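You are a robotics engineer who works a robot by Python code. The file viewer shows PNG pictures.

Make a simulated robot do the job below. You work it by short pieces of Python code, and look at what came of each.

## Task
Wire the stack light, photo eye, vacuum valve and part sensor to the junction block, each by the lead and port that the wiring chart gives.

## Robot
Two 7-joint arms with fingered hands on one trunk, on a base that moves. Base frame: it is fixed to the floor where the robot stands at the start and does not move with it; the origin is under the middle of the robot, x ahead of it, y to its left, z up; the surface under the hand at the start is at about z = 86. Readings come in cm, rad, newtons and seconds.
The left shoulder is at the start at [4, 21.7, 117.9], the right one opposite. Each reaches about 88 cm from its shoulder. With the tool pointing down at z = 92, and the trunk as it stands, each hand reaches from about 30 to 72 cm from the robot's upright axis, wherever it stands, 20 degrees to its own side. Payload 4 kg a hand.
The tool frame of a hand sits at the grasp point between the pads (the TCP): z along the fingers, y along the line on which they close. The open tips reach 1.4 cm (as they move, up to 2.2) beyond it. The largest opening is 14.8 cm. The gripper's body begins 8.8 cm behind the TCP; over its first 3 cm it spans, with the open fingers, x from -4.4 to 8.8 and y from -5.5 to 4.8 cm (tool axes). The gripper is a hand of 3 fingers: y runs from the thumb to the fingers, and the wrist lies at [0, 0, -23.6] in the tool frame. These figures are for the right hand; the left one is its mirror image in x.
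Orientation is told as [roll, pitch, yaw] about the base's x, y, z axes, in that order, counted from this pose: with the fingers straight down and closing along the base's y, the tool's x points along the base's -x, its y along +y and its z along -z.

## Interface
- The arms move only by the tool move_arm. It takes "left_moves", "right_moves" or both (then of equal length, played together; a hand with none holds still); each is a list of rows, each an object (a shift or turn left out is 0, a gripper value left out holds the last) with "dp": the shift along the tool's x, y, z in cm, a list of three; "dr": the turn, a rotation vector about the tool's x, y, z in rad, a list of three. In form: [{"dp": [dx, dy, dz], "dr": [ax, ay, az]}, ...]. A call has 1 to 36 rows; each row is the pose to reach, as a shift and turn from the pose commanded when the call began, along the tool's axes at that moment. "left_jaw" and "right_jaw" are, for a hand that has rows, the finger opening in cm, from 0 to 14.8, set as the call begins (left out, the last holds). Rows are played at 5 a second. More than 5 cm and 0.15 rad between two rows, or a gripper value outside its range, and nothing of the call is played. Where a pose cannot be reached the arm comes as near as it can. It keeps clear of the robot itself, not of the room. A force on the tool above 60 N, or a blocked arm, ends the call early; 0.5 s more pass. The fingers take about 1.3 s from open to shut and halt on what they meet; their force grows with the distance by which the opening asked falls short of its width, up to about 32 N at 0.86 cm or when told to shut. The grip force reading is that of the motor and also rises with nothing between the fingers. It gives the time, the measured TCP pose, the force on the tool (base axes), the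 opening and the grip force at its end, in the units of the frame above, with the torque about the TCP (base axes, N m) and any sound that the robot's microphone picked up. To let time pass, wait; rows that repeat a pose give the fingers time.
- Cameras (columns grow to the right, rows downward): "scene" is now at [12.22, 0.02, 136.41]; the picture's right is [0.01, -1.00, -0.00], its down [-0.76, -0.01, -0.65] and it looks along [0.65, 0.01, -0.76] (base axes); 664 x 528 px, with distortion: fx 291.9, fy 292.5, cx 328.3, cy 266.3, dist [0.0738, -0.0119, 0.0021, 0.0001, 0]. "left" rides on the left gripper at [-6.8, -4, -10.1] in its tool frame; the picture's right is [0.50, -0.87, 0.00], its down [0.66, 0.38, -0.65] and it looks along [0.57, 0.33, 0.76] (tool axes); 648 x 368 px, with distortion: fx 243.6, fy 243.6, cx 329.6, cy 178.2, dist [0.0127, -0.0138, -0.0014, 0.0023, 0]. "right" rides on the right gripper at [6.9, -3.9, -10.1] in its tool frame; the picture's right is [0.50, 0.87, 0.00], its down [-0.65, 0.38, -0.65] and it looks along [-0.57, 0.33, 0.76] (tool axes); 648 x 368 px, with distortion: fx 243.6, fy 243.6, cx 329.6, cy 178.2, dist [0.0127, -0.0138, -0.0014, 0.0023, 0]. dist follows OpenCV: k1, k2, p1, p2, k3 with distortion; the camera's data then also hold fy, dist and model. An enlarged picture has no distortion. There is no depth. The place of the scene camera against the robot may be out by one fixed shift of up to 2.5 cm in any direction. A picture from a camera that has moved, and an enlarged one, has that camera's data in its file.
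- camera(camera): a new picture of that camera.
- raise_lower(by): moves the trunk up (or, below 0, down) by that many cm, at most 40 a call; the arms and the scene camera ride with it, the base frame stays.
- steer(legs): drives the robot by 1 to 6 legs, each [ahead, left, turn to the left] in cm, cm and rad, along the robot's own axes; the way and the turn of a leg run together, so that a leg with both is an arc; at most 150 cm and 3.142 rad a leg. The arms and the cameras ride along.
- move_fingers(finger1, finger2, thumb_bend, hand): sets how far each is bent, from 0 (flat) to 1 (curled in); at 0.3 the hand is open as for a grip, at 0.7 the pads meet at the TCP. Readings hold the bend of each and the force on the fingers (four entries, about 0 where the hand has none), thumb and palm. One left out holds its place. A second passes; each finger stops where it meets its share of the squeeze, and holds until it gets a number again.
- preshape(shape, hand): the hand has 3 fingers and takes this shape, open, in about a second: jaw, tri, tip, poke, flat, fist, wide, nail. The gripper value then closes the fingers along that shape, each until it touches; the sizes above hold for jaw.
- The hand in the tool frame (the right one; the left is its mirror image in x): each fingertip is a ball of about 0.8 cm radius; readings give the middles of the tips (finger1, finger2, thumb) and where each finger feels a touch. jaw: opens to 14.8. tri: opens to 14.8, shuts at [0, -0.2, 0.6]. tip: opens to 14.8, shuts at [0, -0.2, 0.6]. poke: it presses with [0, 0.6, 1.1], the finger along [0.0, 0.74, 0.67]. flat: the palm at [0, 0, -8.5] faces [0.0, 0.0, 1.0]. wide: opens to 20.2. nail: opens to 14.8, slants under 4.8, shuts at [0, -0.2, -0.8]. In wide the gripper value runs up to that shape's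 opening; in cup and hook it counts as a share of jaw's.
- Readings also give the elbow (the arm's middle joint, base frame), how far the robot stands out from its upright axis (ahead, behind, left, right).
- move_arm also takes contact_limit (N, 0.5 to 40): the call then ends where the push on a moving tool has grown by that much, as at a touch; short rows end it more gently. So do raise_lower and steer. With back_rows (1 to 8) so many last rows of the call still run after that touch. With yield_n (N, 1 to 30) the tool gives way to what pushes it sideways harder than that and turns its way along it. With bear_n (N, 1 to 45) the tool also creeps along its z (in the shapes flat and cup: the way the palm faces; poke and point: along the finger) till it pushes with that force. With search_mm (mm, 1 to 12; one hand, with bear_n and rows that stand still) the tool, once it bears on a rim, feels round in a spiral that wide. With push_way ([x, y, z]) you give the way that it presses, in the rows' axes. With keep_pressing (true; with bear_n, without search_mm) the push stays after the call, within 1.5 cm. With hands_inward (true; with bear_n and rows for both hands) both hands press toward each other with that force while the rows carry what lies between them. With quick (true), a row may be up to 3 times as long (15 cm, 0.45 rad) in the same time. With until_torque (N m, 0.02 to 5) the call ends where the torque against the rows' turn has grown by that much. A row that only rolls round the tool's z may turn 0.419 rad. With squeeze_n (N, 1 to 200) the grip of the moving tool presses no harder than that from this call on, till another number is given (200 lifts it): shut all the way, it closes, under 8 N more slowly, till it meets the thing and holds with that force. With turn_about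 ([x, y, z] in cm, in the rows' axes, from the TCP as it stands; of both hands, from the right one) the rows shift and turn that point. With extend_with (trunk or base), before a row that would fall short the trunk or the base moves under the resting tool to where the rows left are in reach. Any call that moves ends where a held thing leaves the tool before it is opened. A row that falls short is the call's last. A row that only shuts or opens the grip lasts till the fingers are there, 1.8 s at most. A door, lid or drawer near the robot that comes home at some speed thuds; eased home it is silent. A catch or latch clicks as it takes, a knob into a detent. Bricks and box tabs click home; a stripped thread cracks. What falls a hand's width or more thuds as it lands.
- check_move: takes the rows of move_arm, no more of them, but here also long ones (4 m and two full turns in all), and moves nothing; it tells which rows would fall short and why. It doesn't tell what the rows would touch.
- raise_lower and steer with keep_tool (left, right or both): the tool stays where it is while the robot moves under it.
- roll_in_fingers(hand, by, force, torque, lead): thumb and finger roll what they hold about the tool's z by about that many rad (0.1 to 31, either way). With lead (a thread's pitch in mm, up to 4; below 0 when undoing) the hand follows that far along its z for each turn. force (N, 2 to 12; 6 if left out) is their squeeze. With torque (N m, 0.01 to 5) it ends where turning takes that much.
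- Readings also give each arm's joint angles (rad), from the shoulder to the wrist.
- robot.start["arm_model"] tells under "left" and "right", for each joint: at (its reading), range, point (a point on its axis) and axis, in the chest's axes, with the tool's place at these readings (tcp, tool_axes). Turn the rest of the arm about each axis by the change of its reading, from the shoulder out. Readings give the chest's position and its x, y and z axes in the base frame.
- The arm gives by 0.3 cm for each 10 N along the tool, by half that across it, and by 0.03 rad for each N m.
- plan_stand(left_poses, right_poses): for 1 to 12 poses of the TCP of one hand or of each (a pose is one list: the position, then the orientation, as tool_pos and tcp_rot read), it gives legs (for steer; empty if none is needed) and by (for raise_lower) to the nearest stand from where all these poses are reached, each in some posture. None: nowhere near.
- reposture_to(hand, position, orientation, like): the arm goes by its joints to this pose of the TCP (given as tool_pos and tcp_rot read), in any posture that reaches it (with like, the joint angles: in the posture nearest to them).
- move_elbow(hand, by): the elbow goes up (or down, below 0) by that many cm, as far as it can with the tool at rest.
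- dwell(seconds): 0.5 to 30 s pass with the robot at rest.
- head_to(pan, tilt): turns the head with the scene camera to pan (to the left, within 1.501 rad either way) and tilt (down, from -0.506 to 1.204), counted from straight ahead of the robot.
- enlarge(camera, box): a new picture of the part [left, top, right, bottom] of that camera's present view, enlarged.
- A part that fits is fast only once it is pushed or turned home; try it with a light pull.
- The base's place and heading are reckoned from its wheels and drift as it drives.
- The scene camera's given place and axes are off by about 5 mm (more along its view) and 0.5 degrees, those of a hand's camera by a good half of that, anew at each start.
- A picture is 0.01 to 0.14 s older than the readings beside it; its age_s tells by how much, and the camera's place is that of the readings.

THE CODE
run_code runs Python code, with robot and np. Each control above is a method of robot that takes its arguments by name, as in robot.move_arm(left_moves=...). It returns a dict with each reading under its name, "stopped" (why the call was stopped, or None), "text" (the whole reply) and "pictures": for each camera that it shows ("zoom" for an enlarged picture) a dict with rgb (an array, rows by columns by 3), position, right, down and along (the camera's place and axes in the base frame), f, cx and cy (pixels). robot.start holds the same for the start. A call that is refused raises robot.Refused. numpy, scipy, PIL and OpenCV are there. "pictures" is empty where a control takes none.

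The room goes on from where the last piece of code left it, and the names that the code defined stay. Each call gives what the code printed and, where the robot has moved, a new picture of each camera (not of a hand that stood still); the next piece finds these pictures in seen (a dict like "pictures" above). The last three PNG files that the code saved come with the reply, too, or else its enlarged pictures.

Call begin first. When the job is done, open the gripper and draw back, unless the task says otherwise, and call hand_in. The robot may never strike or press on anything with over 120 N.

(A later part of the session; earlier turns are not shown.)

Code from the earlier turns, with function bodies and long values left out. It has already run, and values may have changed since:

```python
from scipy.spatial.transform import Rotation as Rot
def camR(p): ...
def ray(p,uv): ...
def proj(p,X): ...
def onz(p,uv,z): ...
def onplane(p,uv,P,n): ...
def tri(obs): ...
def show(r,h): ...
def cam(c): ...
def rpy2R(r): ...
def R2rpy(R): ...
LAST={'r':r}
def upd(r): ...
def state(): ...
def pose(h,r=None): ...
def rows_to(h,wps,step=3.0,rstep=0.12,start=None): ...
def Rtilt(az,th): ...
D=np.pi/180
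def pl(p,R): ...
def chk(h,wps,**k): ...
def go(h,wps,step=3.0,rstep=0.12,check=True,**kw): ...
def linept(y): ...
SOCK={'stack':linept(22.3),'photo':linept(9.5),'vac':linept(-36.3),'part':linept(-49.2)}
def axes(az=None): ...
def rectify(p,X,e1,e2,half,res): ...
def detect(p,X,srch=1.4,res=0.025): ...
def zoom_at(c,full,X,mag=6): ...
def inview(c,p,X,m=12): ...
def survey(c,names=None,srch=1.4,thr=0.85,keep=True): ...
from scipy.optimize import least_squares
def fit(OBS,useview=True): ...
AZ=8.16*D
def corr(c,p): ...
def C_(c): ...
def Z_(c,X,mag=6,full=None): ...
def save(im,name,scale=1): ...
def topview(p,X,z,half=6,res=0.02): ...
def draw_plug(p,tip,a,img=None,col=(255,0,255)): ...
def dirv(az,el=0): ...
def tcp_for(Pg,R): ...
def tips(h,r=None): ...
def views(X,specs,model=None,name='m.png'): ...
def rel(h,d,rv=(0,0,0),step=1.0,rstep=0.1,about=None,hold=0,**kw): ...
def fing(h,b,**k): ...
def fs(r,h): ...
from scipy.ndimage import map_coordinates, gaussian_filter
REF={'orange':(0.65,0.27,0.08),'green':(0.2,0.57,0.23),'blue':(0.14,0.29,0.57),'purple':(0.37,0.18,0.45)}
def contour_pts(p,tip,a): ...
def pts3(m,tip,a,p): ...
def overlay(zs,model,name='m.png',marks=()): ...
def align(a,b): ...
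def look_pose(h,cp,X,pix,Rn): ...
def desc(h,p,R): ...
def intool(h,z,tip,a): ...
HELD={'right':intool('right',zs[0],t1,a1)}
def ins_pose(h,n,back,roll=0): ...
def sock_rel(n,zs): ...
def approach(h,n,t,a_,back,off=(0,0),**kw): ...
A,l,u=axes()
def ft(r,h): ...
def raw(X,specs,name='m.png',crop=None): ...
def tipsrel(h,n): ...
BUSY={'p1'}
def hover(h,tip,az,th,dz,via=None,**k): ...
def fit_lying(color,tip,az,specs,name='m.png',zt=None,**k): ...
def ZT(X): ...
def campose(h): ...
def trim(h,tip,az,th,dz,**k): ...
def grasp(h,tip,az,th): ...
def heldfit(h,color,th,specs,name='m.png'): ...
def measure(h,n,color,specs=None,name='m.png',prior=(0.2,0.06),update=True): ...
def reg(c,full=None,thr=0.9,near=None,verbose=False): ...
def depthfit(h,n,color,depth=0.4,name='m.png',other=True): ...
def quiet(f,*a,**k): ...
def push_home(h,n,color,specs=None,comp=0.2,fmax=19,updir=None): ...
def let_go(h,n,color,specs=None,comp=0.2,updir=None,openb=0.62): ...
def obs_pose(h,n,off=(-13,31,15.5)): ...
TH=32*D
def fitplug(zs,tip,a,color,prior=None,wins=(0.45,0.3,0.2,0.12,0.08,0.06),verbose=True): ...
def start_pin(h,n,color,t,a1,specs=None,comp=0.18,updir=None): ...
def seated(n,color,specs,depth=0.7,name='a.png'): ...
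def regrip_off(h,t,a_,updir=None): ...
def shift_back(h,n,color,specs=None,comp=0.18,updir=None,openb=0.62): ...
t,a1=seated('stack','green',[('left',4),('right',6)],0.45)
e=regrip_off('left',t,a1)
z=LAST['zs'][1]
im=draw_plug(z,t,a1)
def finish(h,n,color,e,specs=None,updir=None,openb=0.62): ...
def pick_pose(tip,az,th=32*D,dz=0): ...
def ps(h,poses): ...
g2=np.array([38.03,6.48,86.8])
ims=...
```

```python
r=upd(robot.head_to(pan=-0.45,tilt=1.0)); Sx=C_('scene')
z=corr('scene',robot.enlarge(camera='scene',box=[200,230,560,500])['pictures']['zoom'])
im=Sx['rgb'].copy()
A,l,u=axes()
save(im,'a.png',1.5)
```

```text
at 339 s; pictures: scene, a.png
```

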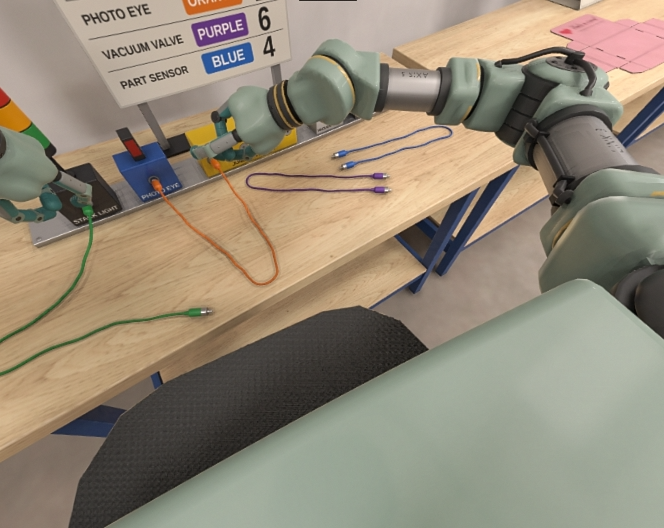

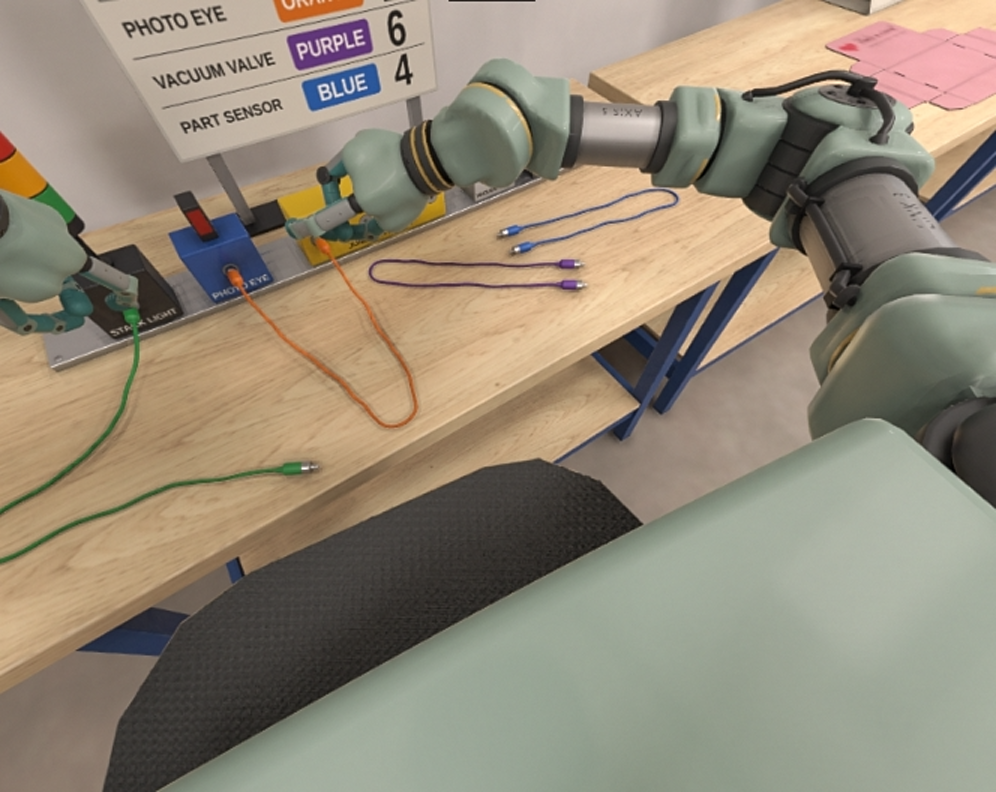

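```python
foot=onz(Sx,(413,292),0); print('foot',foot, 'along',foot@A)
edge=onz(Sx,(300,288),86); print('top edge',edge,edge@A)
for zz in (15,20,25): P=onz(Sx,(425,270),zz); print('shelf corner',zz,P,P@A)
print('neighbour foot',onz(Sx,(441,277),0))
AM=robot.start['arm_model']
def fk(h,q):
    m=AM[h]; R=np.eye(3); t=np.zeros(3); pts=[]
    for i in range(7):
        ax=np.array(m['axis'][i]); ax/=np.linalg.norm(ax); c=np.array(m['point'][i]); pts.append(R@c+t)
        Ri=Rot.from_rotvec(ax*(q[i]-m['at'][i])).as_matrix(); t=t+R@(c-Ri@c); R=R@Ri
    return R@np.array(m['tcp'])+t,R@np.array(m['tool_axes']).T,np.array(pts)
def ik(h,p,R,base,q0):
    Rb=Rot.from_euler('z',base[2]).as_matrix(); c=np.array([base[0],base[1],base[3] if len(base)>3 else 117.8])+Rb@[0.4,-0.4,0]
    pc=Rb.T@(p-c); Rc=Rb.T@R; rg=np.array(AM[h]['range']); q0=np.clip(q0,rg[:,0]+0.06,rg[:,1]-0.06)
    def res(q):
        a,B,pts=fk(h,q); return np.r_[a-pc,20*Rot.from_matrix(B.T@Rc).as_rotvec(),0.03*(q-q0)]
    s=least_squares(res,q0,bounds=(rg[:,0]+0.05,rg[:,1]-0.05),max_nfev=60); pts=fk(h,s.x)[2]@Rb.T+c
    return s.x,np.linalg.norm(s.fun[:6]),pts
HELD0=(np.array([0,-2.65,2.15]),np.array([0,-0.893,0.45]))
def ipose(n,back,roll=0):
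    tt,at=HELD0; R=Rtilt(AZ,27*D); R=Rot.from_rotvec(A*roll).as_matrix()@R; return SOCK[n]-back*A-R@tt,R
b1=np.array([67.85,-31.72,86.9]); b2=np.array([63.0,-31.65,86.9]); pu1=np.array([55.0,-41.8,86.9]); pu2=np.array([50.75,-39.6,86.9])
tasks=[('left','g2',pick_pose(g2,-111*D)),('left','p3',ipose('p3',-2)),('right','b1',pick_pose(b1,89*D)),('right','p4',ipose('p4',-2,35*D)),('right','part',ipose('part',-2)),
 ('left','pu1',pick_pose(pu1,-116*D)),('right','pu1',pick_pose(pu1,-116*D)),('left','p6',ipose('p6',-2)),('left','vac',ipose('vac',-2)),('right','vac',ipose('vac',-2)),('right','p6',ipose('p6',-2))]
Q={'left':np.array([1.6,0.5,-1.7,1.7,-1.8,1.4,0.0]),'right':np.array([1.6,0.5,-1.7,1.7,-1.8,1.4,0.5])}
for base in [(7,-15,0),(9,-25,0),(11,-40,0)]:
    print(base)
    for h,n,(p,R) in tasks:
        q,e,pts=ik(h,p,R,base,Q[h]); print('  ',h,n,'err %.2f'%e,np.round(q,2),'elbow',np.round(pts[3]))
```

```text
foot [ 53.741 -73.746   0.   ] along 42.730009954645624
top edge [35.775 -9.586 86.   ] 34.05251497300128
shelf corner 15 [ 56.385 -78.022  15.   ] 44.73966436267274
shelf corner 20 [ 54.442 -74.923  20.   ] 43.25596539204629
shelf corner 25 [ 52.498 -71.823  25.   ] 41.77226642141983
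neighbour foot [ 54.972 -92.377   0.   ]
(7, -15, 0)
   left g2 err 0.00 [ 1.44  1.25 -1.78  2.14 -1.6   1.26 -1.57] elbow [ 25.  40. 115.]
   left p3 err 0.00 [ 1.59  0.18 -1.78  1.31 -2.4   1.5   0.94] elbow [ 47.  10. 118.]
   right b1 err 0.00 [ 1.38  0.63 -1.54  1.08 -1.54  1.43 -1.65] elbow [ 42. -56. 112.]
   right p4 err 0.00 [ 1.37  0.42 -1.49  1.32 -1.89  0.9   0.63] elbow [ 45. -49. 111.]
   right part err 0.00 [ 1.58  0.69 -1.76  1.08 -1.91  1.12 -0.01] elbow [ 41. -58. 118.]
   left pu1 err 0.00 [ 1.38 -0.27 -1.58  0.74 -1.62  1.4  -1.53] elbow [ 45.  -6. 111.]
   right pu1 err 0.00 [ 1.61  0.4  -1.99  1.45 -2.27  2.15  2.3 ] elbow [ 46. -49. 118.]
   left p6 err 0.00 [ 1.59 -0.2  -1.85  0.8  -2.22  1.43  0.84] elbow [ 46.  -4. 118.]
   left vac err 5.44 [ 1.46 -0.35 -1.57  0.66 -2.5   1.34  0.85] elbow [ 44.  -9. 114.]
   right vac err 0.00 [ 1.61  0.56 -1.81  1.31 -2.1   1.17  0.39] elbow [ 43. -54. 119.]
   right p6 err 0.00 [ 1.62  0.33 -1.83  1.34 -2.21  1.25  0.65] elbow [ 46. -46. 119.]
(9, -25, 0)
   left g2 err 0.00 [ 1.47  1.46 -1.81  2.01 -1.55  1.43 -1.98] elbow [ 20.  32. 116.]
   left p3 err 0.00 [ 1.59  0.46 -1.75  1.56 -2.46  1.51  0.91] elbow [ 47.  10. 118.]
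   right b1 err 0.00 [ 1.38  0.54 -1.56  1.27 -1.6   1.27 -1.31] elbow [ 45. -63. 112.]
   right p4 err 0.00 [ 1.37  0.23 -1.5   1.3  -2.08  0.92  0.87] elbow [ 48. -52. 111.]
   right part err 0.00 [ 1.61  0.61 -1.81  1.31 -2.08  1.15  0.34] elbow [ 44. -66. 119.]
   left pu1 err 0.00 [ 1.39  0.09 -1.61  1.28 -1.64  1.3  -1.32] elbow [ 49.  -4. 111.]
   right pu1 err 0.00 [ 1.59  0.19 -1.95  1.41 -2.21  2.19  2.44] elbow [ 49. -51. 118.]
   left p6 err 0.00 [ 1.6   0.14 -1.78  1.28 -2.39  1.51  0.95] elbow [ 49.  -2. 118.]
   left vac err 0.00 [ 1.58 -0.31 -1.87  0.64 -2.16  1.41  0.79] elbow [ 47. -18. 117.]
   right vac err 0.00 [ 1.62  0.4  -1.82  1.38 -2.21  1.24  0.62] elbow [ 48. -58. 119.]
   right p6 err 0.00 [ 1.63  0.11 -1.84  1.27 -2.23  1.3   0.77] elbow [ 49. -48. 119.]
(11, -40, 0)
   left g2 err 0.00 [ 1.48  1.59 -1.82  1.59 -1.6   1.77 -2.59] elbow [ 17.  18. 117.]
   left p3 err 0.00 [ 1.59  0.82 -1.75  1.68 -2.4   1.39  0.73] elbow [ 42.   6. 118.]
   right b1 err 0.00 [ 1.4   0.26 -1.61  1.26 -1.68  1.15 -0.98] elbow [ 50. -69. 112.]
   right p4 err 0.00 [ 1.39 -0.16 -1.55  0.96 -2.12  0.89  0.97] elbow [ 50. -53. 112.]
   right part err 0.00 [ 1.62  0.35 -1.83  1.37 -2.22  1.25  0.65] elbow [ 50. -72. 119.]
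   left pu1 err 0.00 [ 1.4   0.49 -1.64  1.64 -1.62  1.29 -1.37] elbow [ 48.  -4. 112.]
   right pu1 err 0.00 [ 1.57 -0.2  -1.97  1.07 -2.09  2.22  2.46] elbow [ 50. -52. 117.]
   left p6 err 0.00 [ 1.58  0.54 -1.74  1.6  -2.46  1.5   0.87] elbow [ 48.  -2. 118.]
   left vac err 0.00 [ 1.6   0.2  -1.78  1.34 -2.41  1.51  0.95] elbow [ 51. -14. 118.]
   right vac err 0.00 [ 1.63  0.06 -1.84  1.22 -2.22  1.31  0.78] elbow [ 51. -61. 119.]
   right p6 err 0.00 [ 1.6  -0.31 -1.87  0.82 -2.12  1.32  0.73] elbow [ 49. -48. 118.]
at 339 s; pictures: none, as the robot has not moved
```

```python
r=upd(robot.head_to(pan=0.0,tilt=0.8))
r=go('left',[((48,28,104),Rtilt(0,30*D))])
r=go('right',[((48,-25,106),Rtilt(-10*D,35*D))])
r=upd(robot.steer(legs=[[9,-25,0]])); print(r['stopped'],r['robot x, y, heading'],r['stands out']); show(r,'left'); show(r,'right')
```

```text
None [8.87, -24.44, 0.005] [49.4, 27.6, 59.3, 56.2]
None pos [56.82, 3.51, 103.98] rot [-0.53, 0.002, 1.574] F [-0.3, 0.5, -0.1] T [0.03, 0.01, 0.0] w 3.65 gf 0.1 
   bend [0.62, 0.62, 1.0] tips [[-2.01, 1.07, 0.53], [2.01, 1.11, 0.52], [0.01, 2.82, -3.82]] ff [0.0, 0.0, 0.1, 0.1, 0.0, 0.0]
None pos [57.03, -49.64, 106.11] rot [-0.612, 0.001, 1.403] F [-0.4, -0.1, -0.3] T [-0.05, 0.0, -0.01] w 3.61 gf 0.0 
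   bend [0.62, 0.62, 0.99] tips [[1.99, 1.09, 0.62], [-1.96, 1.06, 0.58], [-0.04, 2.75, -3.88]] ff [0.1, 0.0, 0.0, 0.0, 0.1, 0.1]
at 348 s; pictures: scene, right, left
```

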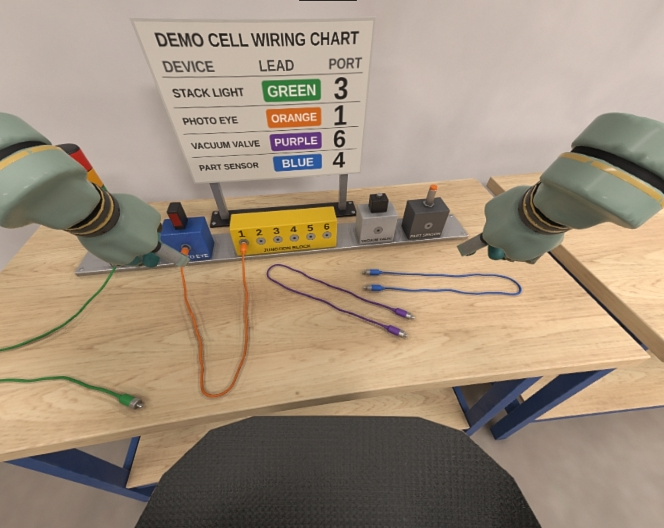

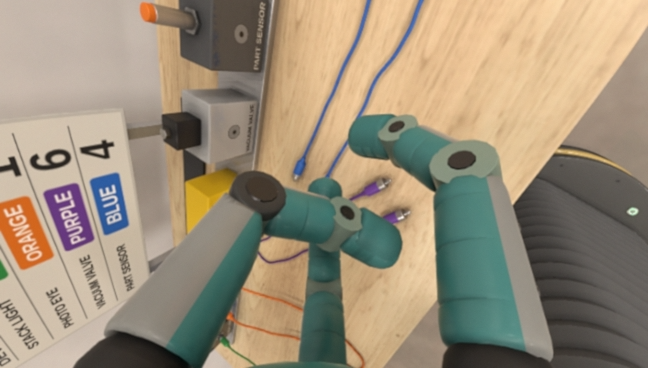

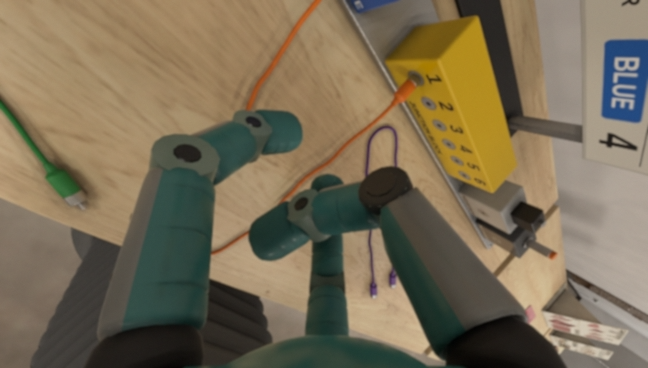

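```python
def relocal(cams_=('left','right','scene'),srch=1.2):
    global AZ,A,l,u
    obs=[]
    for c in cams_:
        full=C_(c)
        for n in SOCK:
            if n in BUSY or not inview(c,full,SOCK[n],8): continue
            z=Z_(c,SOCK[n],6,full); Y,sc,im=detect(z,SOCK[n],srch)
            if sc>0.92: obs.append((c,n,z['position'],Y))
    c0=np.array([74,-15,91.6])
    def T(x,X): return Rot.from_euler('z',x[2]).apply(X-c0)+c0+[x[0],x[1],0]
    def res(x):
        out=[]
        for c,n,o,Y in obs:
            v=(Y-o)/np.linalg.norm(Y-o); d=T(x,SOCK[n])-o; out+=list((d-v*(d@v))/(0.08 if c!='scene' else 0.15))
        return np.r_[out,x[2]/0.02]
    s=least_squares(res,np.zeros(3),loss='soft_l1'); x=s.x
    print([(c,n) for c,n,_,_ in obs],'shift',x[:2],'turn deg %.2f'%(x[2]/D),'rms',np.round(np.std(res(x))*0.08,3))
    for n in SOCK: SOCK[n]=T(x,SOCK[n])
    AZ+=x[2]; A,l,u=axes(); return lambda X:T(x,np.array(X,float))
state(); Tm=relocal()
g2,b1,b2,pu1,pu2=[Tm(X) for X in (g2,b1,b2,pu1,pu2)]
op=obs_pose('right','p3',(-14,32,16)); desc('right',*op); print(chk('right',[op]))
az=-111*D; wps=[pick_pose(g2+[3,3,0],az,TH,10),pick_pose(g2,az,TH,2.2)]
print(chk('left',wps+[pick_pose(g2,az)]))
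```

```text
[('left', 'vac'), ('left', 'part'), ('left', 'p2'), ('left', 'p3'), ('left', 'p4'), ('left', 'p5'), ('left', 'p6'), ('right', 'vac'), ('right', 'part'), ('scene', 'vac'), ('scene', 'part'), ('scene', 'p2'), ('scene', 'p3'), ('scene', 'p4'), ('scene', 'p5'), ('scene', 'p6')] shift [ 0.022 -0.016] turn deg 0.06 rms 0.028
right tcp [ 63.924 -33.138 104.274] z [ 0.485  0.73  -0.482] wrist [ 52.476 -50.356 115.651] cam [ 64.737 -45.085 107.643]
every row is in reach
right fingertips at the last pose, as now bent (base frame): [[64.3, -33.9, 102.2], [62.4, -31.2, 104.5], [59.9, -35.8, 104.3]]
every row is in reach
left fingertips at the last pose, as now bent (base frame): [[41.1, 8.8, 86.7], [37.4, 10.3, 86.8], [40.6, 13.0, 89.6]]
at 349 s; pictures: scene, 920_zoom.png, 921_zoom.png, 922_zoom.png
```

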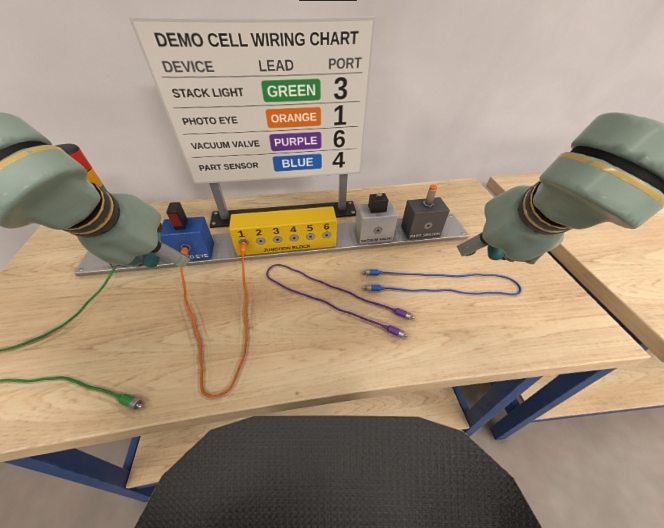

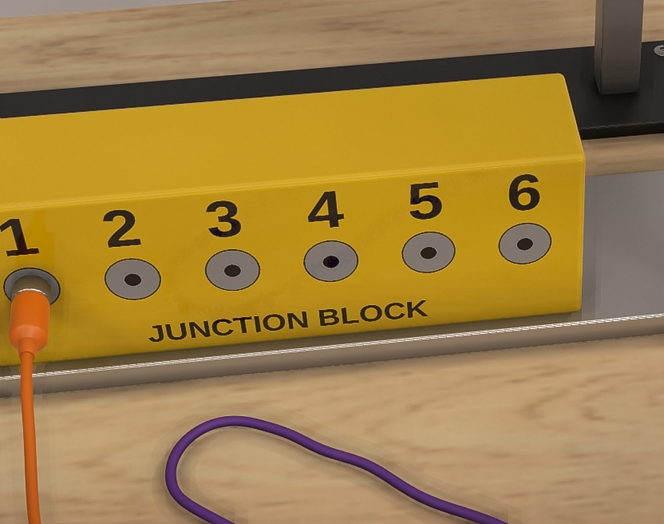

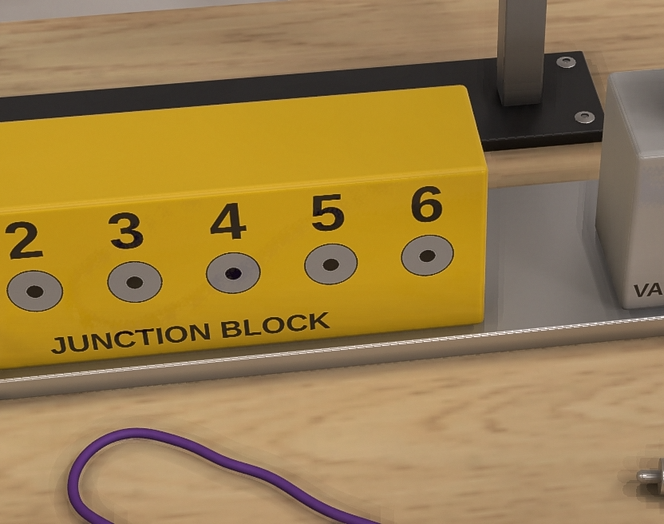

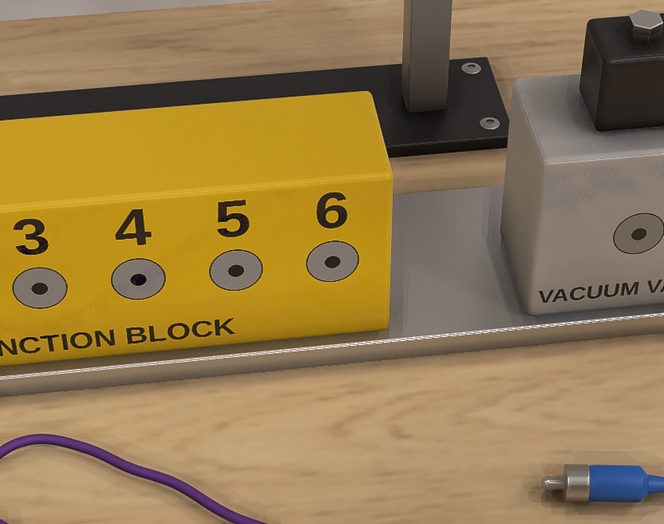

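```python
r=go('right',op)
r=go('left',wps[:1]); r=go('left',wps[1:],step=1.5); state(); print(r['left_joint angles'],r['left_elbow'])
tip,az=fit_lying('green',g2,az,[('left',3),('scene',6)])
```

```text
[1.342, 1.468, -1.663, 2.037, -1.569, 1.445, -1.951] [19.19, 33.04, 117.85]
fit tip [38.069  6.447 86.75 ] az -110.8 el 0.2 n [32, 42] med 0.013
at 358 s; pictures: scene, right, left, m.png
```

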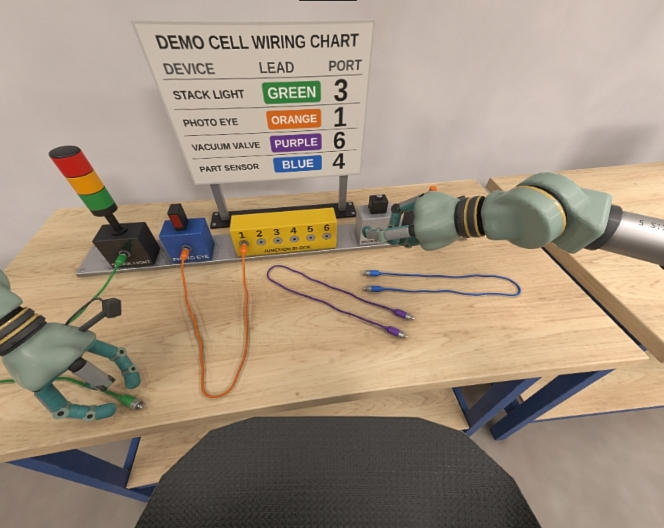

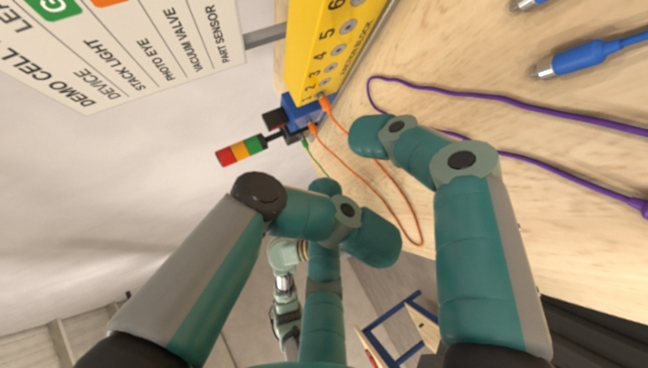

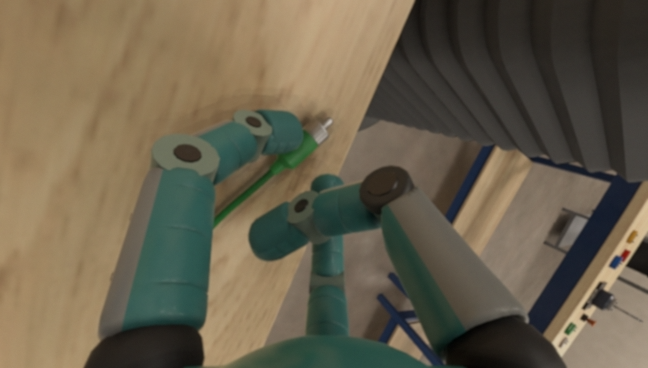

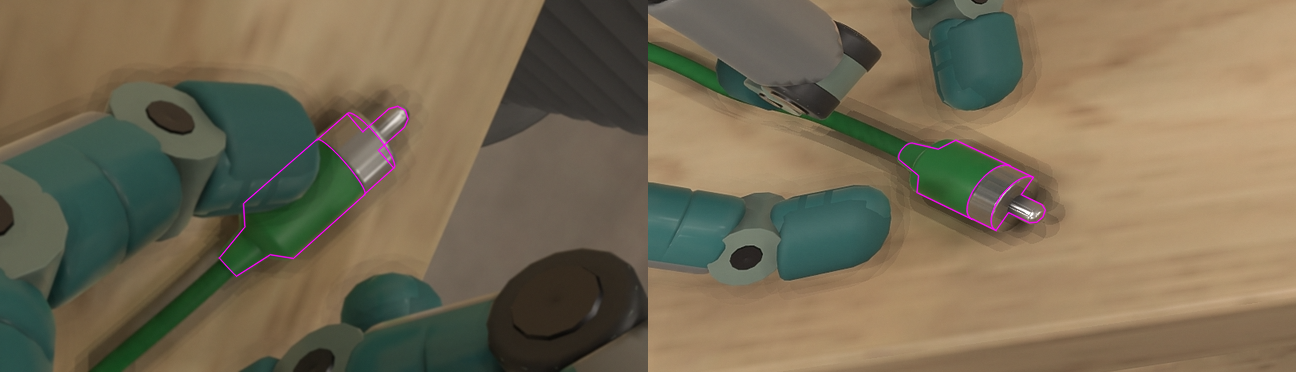

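```python
if grasp('left',tip,az,TH):
    r=rel('left',[0,0,4],step=0.8); fs(state(),'left')
    heldfit('left','green',TH,[('left',3.5),('scene',6)])
    ip=ins_pose('left','p3',3.5); desc('left',*ip)
    p,R=pose('left')
    way=[(np.array([44,4,101.]),Rtilt(-85*D,30*D)),(np.array([57,-11,101.]),Rtilt(-20*D,28*D)),(ip[0]+[-3,0,3],ip[1]),ip]
    print(chk('left',way+[ins_pose('left','p3',-2)]))
```

```text
trim [ 0.156  0.103 -1.44 ] [ 0.005 -0.005  0.006]
!! stopped in row 10 (left hand): the force on the tool changed by as much as was asked; the commanded pose now lies on the row's line, as far along as the tool got
bend [0.62, 0.62, 1.0] ff [1.7, 3.0, 0.1, 0.0, 0.0, 0.1] gf 2.4 tips [[-1.83, 1.18, 0.64], [1.87, 1.09, 0.73]] touch [[-1.7, 1.49, 1.54], [1.64, 1.53, 1.71], None] F None
[87.093 87.049] 86.78465868426592
!! stopped in row 6 (left hand): the force on the tool changed by as much as was asked; the commanded pose now lies on the row's line, as far along as the tool got
bend [0.64, 0.64, 0.99] ff [1.8, 3.9, 0.0, 0.0, 0.0, 0.1] gf 2.6 tips [[-1.63, 0.93, 0.72], [1.52, 0.89, 0.75]] touch [[-1.28, 1.34, 1.6], [1.23, 1.31, 1.63], None] F [-1.33, -0.74, 2.67]
[86.937 86.916]
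bend [0.63, 0.68, 1.0] ff [6.9, 7.4, 0.1, 0.0, 0.0, 0.0] gf 6.8 tips [[-1.76, 0.36, 0.92], [0.72, 0.81, 0.75]] touch [[-1.35, 0.55, 1.06], [0.22, 0.82, 0.98], None] F [-0.47, 0.9, 4.29]
bend [0.68, 0.7, 1.0] ff [4.5, 4.6, 0.0, 0.0, 0.0, 0.1] gf 4.6 tips [[-1.29, 0.11, 0.66], [1.26, -0.01, 0.35]] touch [[-0.72, 0.21, 0.72], [0.57, 0.07, 0.65], None] F [-0.25, 0.01, 0.94]
bend [0.67, 0.71, 1.0] ff [11.4, 10.9, 0.0, 0.0, 0.1, 0.1] gf 11.4 tips [[-1.3, 0.21, 0.69], [1.01, 0.01, 0.27]] touch [[-0.8, 0.25, 0.69], [0.49, 0.14, 0.61], None] F [-0.03, 0.21, -0.09]
bend [0.67, 0.71, 1.0] ff [12.1, 11.9, 0.0, 0.0, 0.0, 0.1] gf 11.8 tips [[-1.43, 0.17, 0.59], [1.03, -0.06, 0.25]] touch [[-0.97, 0.18, 0.66], [0.52, 0.08, 0.74], None] F [-0.33, -0.12, 0.06]
bend [0.67, 0.71, 1.0] ff [12.2, 12.1, 0.0, 0.1, 0.0, 0.1] gf 12.2 tips [[-1.43, 0.17, 0.59], [1.03, -0.06, 0.25]] touch [[-0.98, 0.18, 0.69], [0.49, 0.15, 0.69], None] F [0.09, 0.19, -0.5]
fit tip [38.026  5.646 91.426] az -110.1 el 8.4 n [21, 24] med 0.009
(array([-0.158, -2.658,  2.208]), array([-0.01 , -0.918,  0.397]))
left tcp [ 67.288 -12.51   92.615] z [ 0.393  0.052 -0.918] wrist [ 58.004 -13.745 114.277] cam [ 65.966  -5.993 103.282]
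every row is in reach
left fingertips at the last pose, as now bent (base frame): [[72.6, -10.3, 91.9], [73.1, -12.7, 92.3], [68.7, -12.2, 95.0]]
at 373 s; pictures: scene, left, m.png
```

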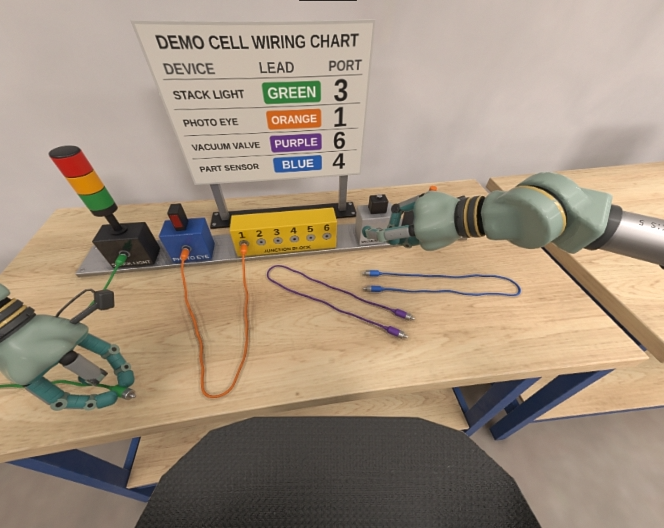

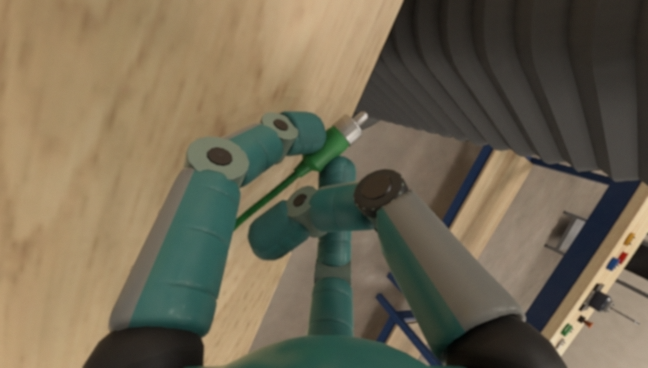

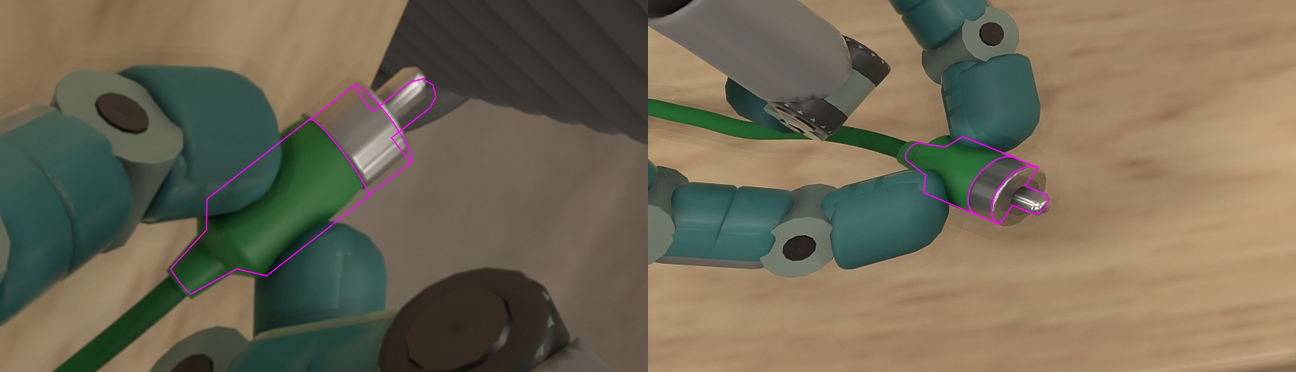

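```python
def score(zs,t,a_,color):
    "how well colour and edges agree with the outline"
    ref=np.array(REF[color]); tot=0
    for z in zs:
        im=gaussian_filter(z['rgb'].astype(float),(1,1,0)); ch=im/(im.sum(2,keepdims=True)+1e-6); dist=np.minimum(np.linalg.norm(ch-ref,axis=2),0.2)
        m,_,_=contour_pts(z,t,a_); P,T,O=pts3(m,t,a_,z); ui=proj(z,P-0.06*O); uo=proj(z,P+0.06*O)
        g=lambda I,q:map_coordinates(I,[q[:,1],q[:,0]],order=1,mode='nearest')
        dc=g(dist,uo)-g(dist,ui); dm=np.linalg.norm([g(im[...,j],uo)-g(im[...,j],ui) for j in range(3)],axis=0)
        tot+=np.where(m[:,5]==0,np.clip(dc/0.08,0,1),0.5*np.clip(dm/40,0,1)).sum()
    return tot
def fitmulti(zs,t,a_,color,**k):
    best=None; e1=np.cross(a_,t-zs[0]['position']); e1/=np.linalg.norm(e1)
    for s,r_ in [(0,0),(0.15,0),(-0.15,0),(0.2,0.07),(-0.2,-0.07)]:
        aa=a_+r_*e1; aa/=np.linalg.norm(aa); tt,aa=fitplug(zs,t+s*e1,aa,color,verbose=False,**k); sc=score(zs,tt,aa,color)
        if best is None or sc>best[0]: best=(sc,tt,aa)
    print('fit score %.1f'%best[0],best[1],'az %.1f el %.1f'%(np.arctan2(best[2][1],best[2][0])/D,np.arcsin(best[2][2])/D)); return best[1],best[2]
def heldfit(h,color,th,specs,name='m.png'):
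    p,R=campose(h); e=th-5*D; at=np.array([0,-np.cos(e),np.sin(e)]); tt=np.array([0,0.1,0.8])+3.1*at
    zs=[Z_(c,p+R@(tt-2.3*at),m) for c,m in specs]
    t,a_=fitmulti(zs,p+R@tt,R@at,color,prior=(0.3,0.12)); overlay(zs,(t,a_),name); HELD[h]=intool(h,zs[0],t,a_); print(HELD[h]); return t,a_
def measure(h,n,color,specs=None,name='m.png',prior=(0.2,0.06),update=True):
    o='left' if h=='right' else 'right'; A,l,u=axes()
    p,R=campose(h); tt,at=HELD[h]; tg=p+R@tt; ag=R@at
    mid=(SOCK[n]+tg-4*ag)/2; zs=[]; info=[]
    for c,m in (specs or [(h,3.5),(o,6)]):
        full=C_(c); d=reg(c,full,near=SOCK[n]); z=Z_(c,mid,m,full); z['position']=z['position']+d; zs.append(z); info.append((c,np.round(d,2)))
        if c==h: tg=tg+d
    t,a_=fitmulti(zs,tg,ag,color,prior=prior,wins=(0.3,0.2,0.12,0.08,0.06)); overlay(zs,(t,a_),name,[SOCK[n]])
    if update: HELD[h]=intool(h,[z for z in zs if z['cam']==h][0],t,a_)
    e=t-SOCK[n]; print('  ',info,'tip rel socket: along %.2f left %.2f up %.2f | yaw err %.1f el %.1f'%(e@A,e@l,e@u,(np.arctan2(a_[1],a_[0])-AZ)/D,np.arcsin(a_[2])/D))
    return t,a_
heldfit('left','green',TH,[('left',3.5),('scene',6)])
ip=ins_pose('left','p3',3.5)
r=go('left',way[:2],step=1.5,rstep=0.08); fs(r,'left')
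r=go('left',[(ip[0]+[-3,0,3],ip[1]),ip],step=1.0,rstep=0.06); fs(state(),'left')
t,a1=measure('left','p3','green',name='a.png')
```

```text
fit score 52.3 [38.03   5.645 91.423] az -110.0 el 8.4
(array([-0.162, -2.656,  2.21 ]), array([-0.011, -0.918,  0.397]))
bend [0.67, 0.71, 1.0] ff [11.9, 12.9, 0.1, 0.0, 0.1, 0.1] gf 12.6 tips [[-1.39, 0.09, 0.7], [1.03, -0.06, 0.25]] touch [[-0.93, 0.25, 0.7], [0.46, 0.08, 0.79], None] F None
bend [0.67, 0.71, 1.0] ff [11.8, 13.2, 0.0, 0.0, 0.1, 0.1] gf 12.1 tips [[-1.39, 0.09, 0.7], [1.03, -0.06, 0.25]] touch [[-0.9, 0.12, 0.67], [0.5, 0.15, 0.66], None] F [0.24, 0.09, -0.26]
fit score 45.4 [ 70.211 -11.656  91.621] az 8.8 el -1.4
   [('left', array([ 0.02, -0.08,  0.06])), ('right', array([0.06, 0.02, 0.04]))] tip rel socket: along -3.80 left 0.30 up -0.02 | yaw err 0.6 el -1.4
at 383 s; pictures: scene, left, m.png, a.png
```

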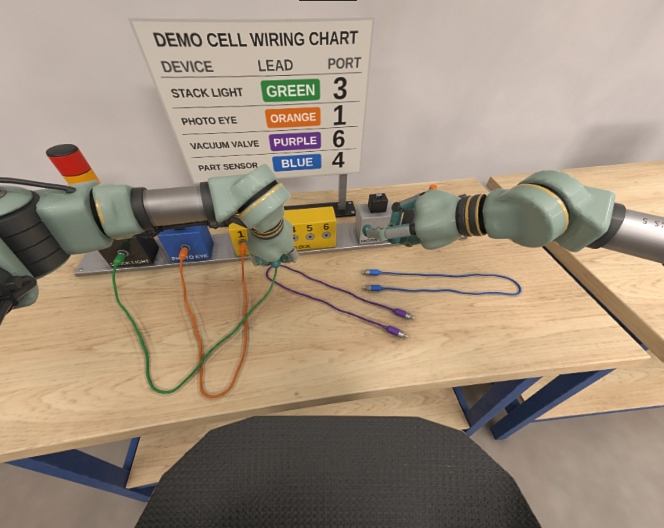

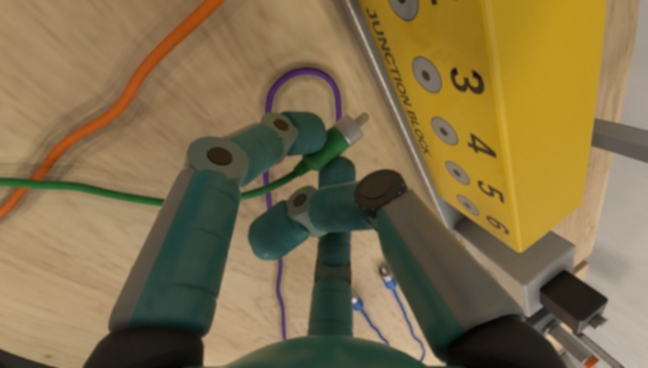

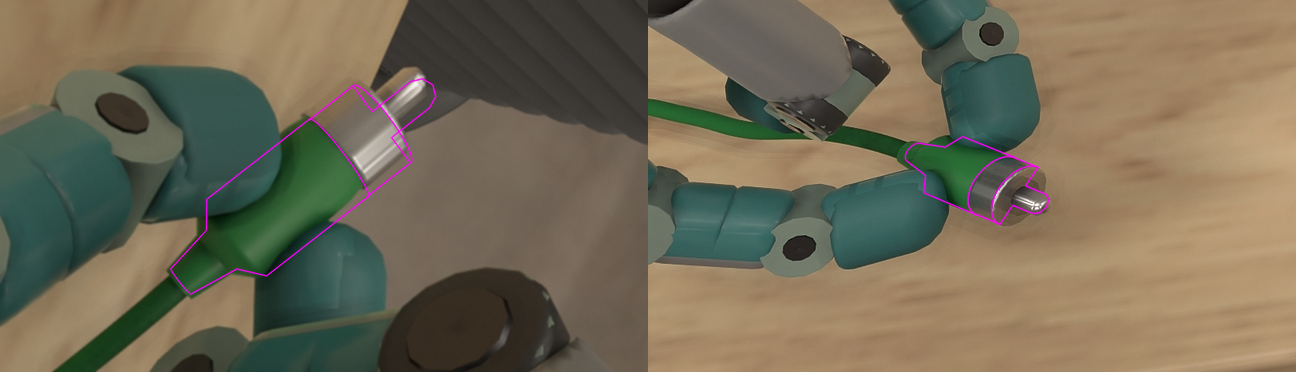

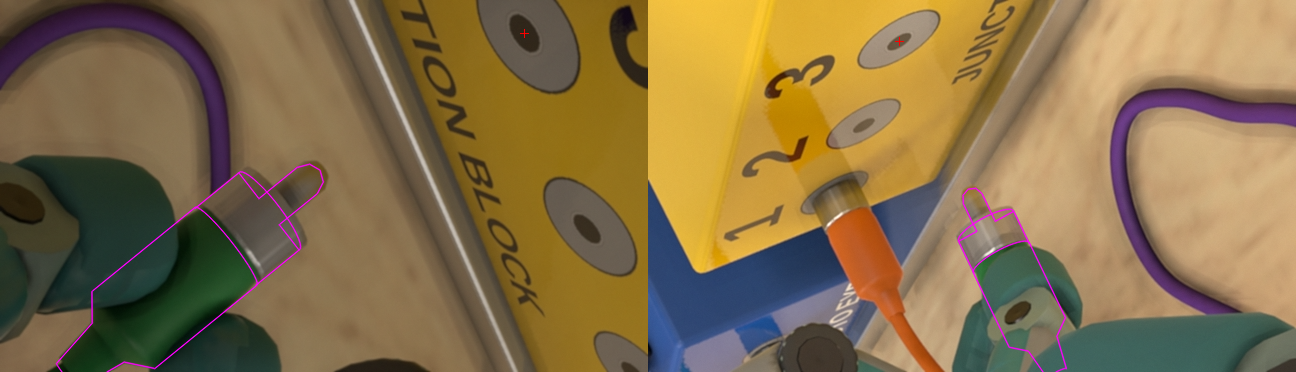

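```python
dep=start_pin('left','p3','green',t,a1); print(dep)
if dep and dep>0.33:
    t,a1,e=shift_back('left','p3','green')
```

```text
fit score 44.7 [ 73.244 -11.524  91.685] az 8.7 el 0.2
   [('left', array([ 0.04, -0.09,  0.07])), ('right', array([0.05, 0.03, 0.04]))] tip rel socket: along -0.78 left -0.00 up 0.04 | yaw err 0.4 el 0.2
F a,l,u [-0.1  0.4 -0.1] p a,l,u [ 68.15 -22.11  92.37] ff [11.9, 13.2] tips [[-1.39, 0.09, 0.7], [1.03, -0.06, 0.25]] []
F a,l,u [ 0.2  0.3 -0.3] p a,l,u [ 68.36 -22.2   92.29] ff [11.9, 13.2] tips [[-1.39, 0.09, 0.7], [1.03, -0.06, 0.25]] []
F a,l,u [-2.2  0.3 -0.5] p a,l,u [ 68.68 -22.17  92.49] ff [12.5, 13.8] tips [[-1.39, 0.09, 0.7], [0.92, -0.04, 0.32]] []
F a,l,u [-5.1  0.1 -0.3] p a,l,u [ 68.92 -22.1   92.37] ff [13.1, 14.2] tips [[-1.34, 0.13, 0.54], [0.92, -0.04, 0.32]] []
F a,l,u [-6.3  0.3  0.3] p a,l,u [ 68.96 -22.11  92.55] ff [13.2, 14.3] tips [[-1.33, 0.39, 0.74], [0.87, 0.09, 0.26]] []
F a,l,u [-9.3  0.2  0.8] p a,l,u [ 69.23 -22.11  92.61] ff [13.5, 14.4] tips [[-1.4, 0.42, 0.68], [0.92, 0.17, 0.3]] []
   own cam: depth 0.55 left -0.01 yaw 0.5 el -0.3
0.5488535629960727
F a,l,u [-3.1  0.6 -0.2] p a,l,u [ 68.99 -22.13  92.59] ff [11.8, 13.3] tips [[-1.4, 0.42, 0.68], [0.87, 0.11, 0.35]] []
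F a,l,u [-0.4  0.1  0.1] p a,l,u [ 69.21 -22.15  92.54] ff [0.0, 0.0] tips [[-1.97, 1.12, 0.56], [2.02, 1.11, 0.69]] []
F a,l,u [-0.   0.1 -0.4] p a,l,u [ 67.5  -22.17  92.42] ff [0.0, 0.0] tips [[-1.97, 1.12, 0.56], [2.02, 1.11, 0.69]] []
fit tip [ 74.448 -11.342  91.637] az 8.6 el -1.1 n [36, 48] med 0.012
depth 0.44 [0.46 0.44] [np.True_, np.True_] left 0.01 up -0.01 yaw 0.3 el -1.1
regrip offset [ 0.01  0.29 -0.03]
at 400 s; pictures: scene, left, m.png, a.png
```

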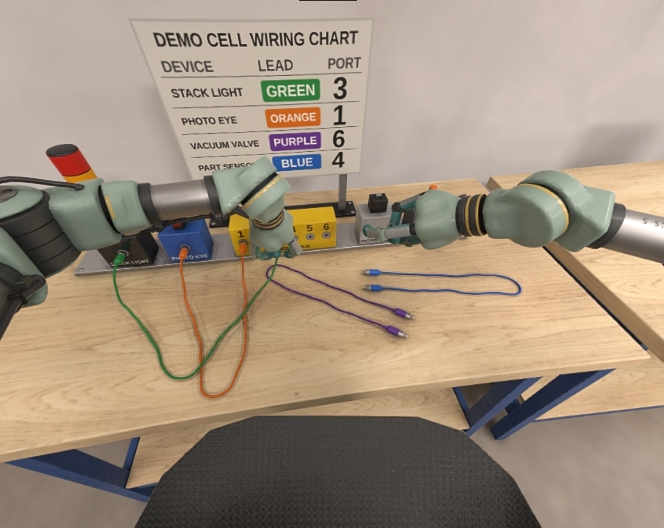

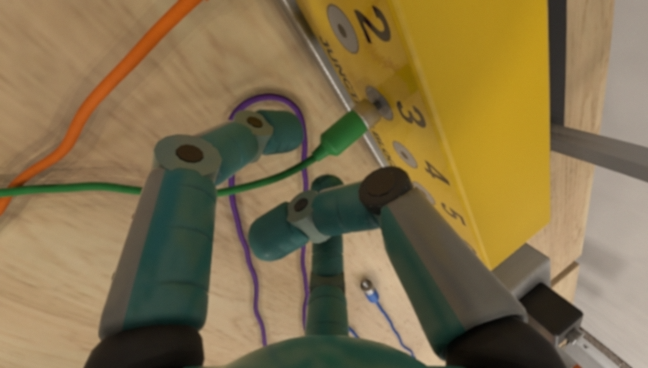

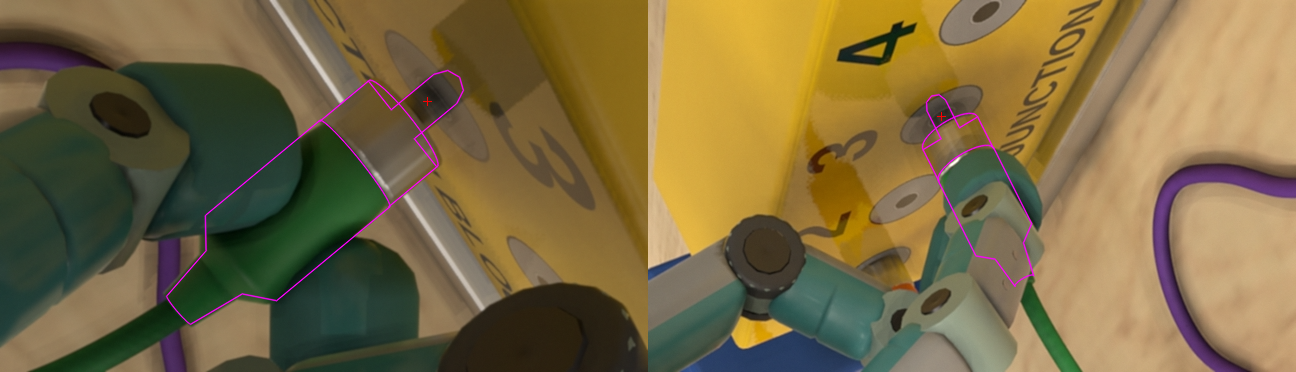

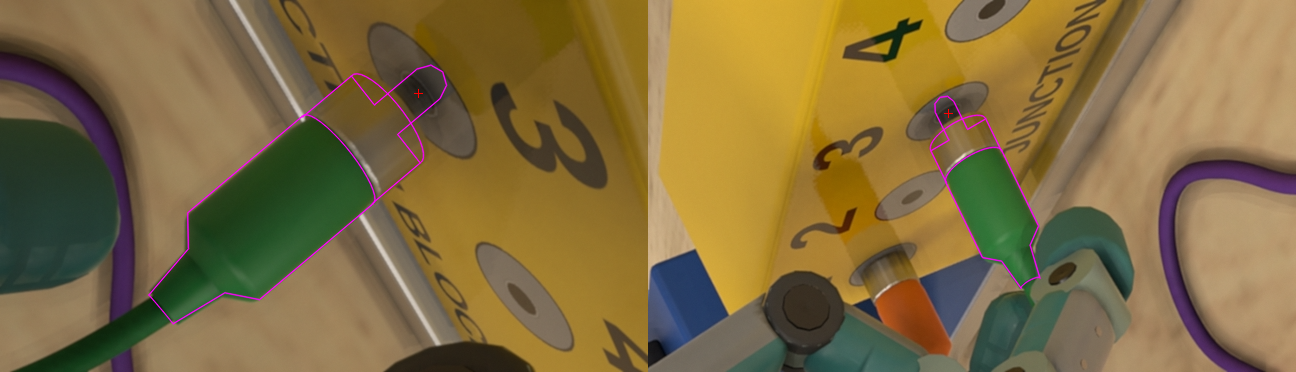

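```python
print(finish('left','p3','green',e-0.12*u))
```

```text
F a,l,u [-0.5 -0.3  0. ] p a,l,u [ 67.61 -21.82  92.27] ff [2.0, 2.0] tips [[-1.03, 0.44, 0.6], [0.89, 0.43, 0.57]] []
F a,l,u [-3.1  0.2 -0. ] p a,l,u [ 67.5  -21.84  92.31] ff [7.9, 8.0] tips [[-0.82, 0.3, 0.55], [1.0, 0.26, 0.41]] []
F a,l,u [-4.3 -0.4 -0.5] p a,l,u [ 67.48 -21.85  92.27] ff [10.3, 10.4] tips [[-0.9, 0.21, 0.33], [0.88, 0.24, 0.29]] []
   depth 0.48 yaw -1.2 el -5.4 F -4.3
F a,l,u [-5.5  0.1  0.2] p a,l,u [ 67.39 -21.82  92.23] ff [10.2, 10.4] tips [[-0.9, 0.21, 0.33], [0.88, 0.24, 0.29]] []
   depth 0.48 yaw -1.1 el -4.1 F -5.5
F a,l,u [-5.7  0.1  0.1] p a,l,u [ 67.38 -21.91  91.93] ff [10.4, 10.2] tips [[-0.9, 0.21, 0.33], [0.88, 0.24, 0.29]] []
   depth 0.46 yaw -0.1 el -1.2 F -5.7
F a,l,u [-7.9 -0.1  0.2] p a,l,u [ 67.6  -21.94  91.97] ff [10.9, 10.6] tips [[-0.99, 0.27, 0.47], [0.91, 0.26, 0.29]] []
   depth 0.46 yaw -0.1 el -0.5 F -7.9
F a,l,u [-9.5  0.2  0.4] p a,l,u [ 67.84 -21.88  91.99] ff [11.1, 11.7] tips [[-0.99, 0.43, 0.48], [0.57, 0.27, 0.25]] []
   depth 0.54 yaw -2.5 el -3.2 F -9.5
F a,l,u [-13.2   0.1   0. ] p a,l,u [ 68.11 -22.02  91.8 ] ff [12.4, 13.3] tips [[-0.99, 0.57, 0.55], [0.53, 0.44, 0.22]] []
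   depth 0.58 yaw -1.8 el -1.5 F -13.2
F a,l,u [-11.6   0.1  -0.4] p a,l,u [ 68.6  -22.24  91.83] ff [11.9, 12.3] tips [[-0.99, 0.57, 0.55], [0.46, 0.41, 0.2]] ['heard: snap']
   depth 0.95 yaw 0.1 el -1.5 F -11.6
F a,l,u [-14.9  -0.3  -0.1] p a,l,u [ 68.57 -22.28  91.66] ff [12.8, 14.6] tips [[-0.99, 0.74, 0.58], [0.45, 0.46, 0.25]] []
   depth 0.95 yaw 0.4 el 0.3 F -14.9
F a,l,u [-3.2 -1.3  0.2] p a,l,u [ 68.24 -22.17  91.57] ff [8.8, 10.7] tips [[-0.94, 0.28, 0.54], [0.67, 0.11, 0.07]] []
F a,l,u [-0.9 -1.1  0.1] p a,l,u [ 68.11 -22.2   91.68] ff [8.3, 10.2] tips [[-0.94, 0.28, 0.54], [0.58, 0.01, 0.15]] []
F a,l,u [ 1.  -1.2 -0. ] p a,l,u [ 68.02 -22.29  91.59] ff [7.7, 9.5] tips [[-0.88, 0.24, 0.44], [0.56, -0.09, 0.07]] []
F a,l,u [ 1.3 -2.5  0.1] p a,l,u [ 67.64 -22.21  91.46] ff [4.1, 7.3] tips [[-0.55, 0.3, 0.31], [0.28, -0.46, -0.16]] []
F a,l,u [ 2.9 -2.8  0.1] p a,l,u [ 67.52 -22.34  91.43] ff [3.2, 6.6] tips [[-0.36, 0.24, 0.25], [0.15, -0.39, -0.21]] []
F a,l,u [ 0.7 -0.3  0.2] p a,l,u [ 67.46 -22.14  91.49] ff [0.1, 0.0] tips [[-1.98, 1.18, 0.59], [2.01, 1.11, 0.55]] []
F a,l,u [ 0.4  0.2 -0.2] p a,l,u [ 66.31 -22.15  92.93] ff [0.1, 0.0] tips [[-1.98, 1.18, 0.59], [2.01, 1.11, 0.55]] []
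fit tip [ 74.879 -11.311  91.607] az 6.1 el -2.6 n [30, 44] med 0.013
depth 0.87 [0.89 0.83] [np.True_, np.True_] left -0.02 up -0.04 yaw -2.2 el -2.6
True
at 426 s; pictures: scene, left, a.png
```

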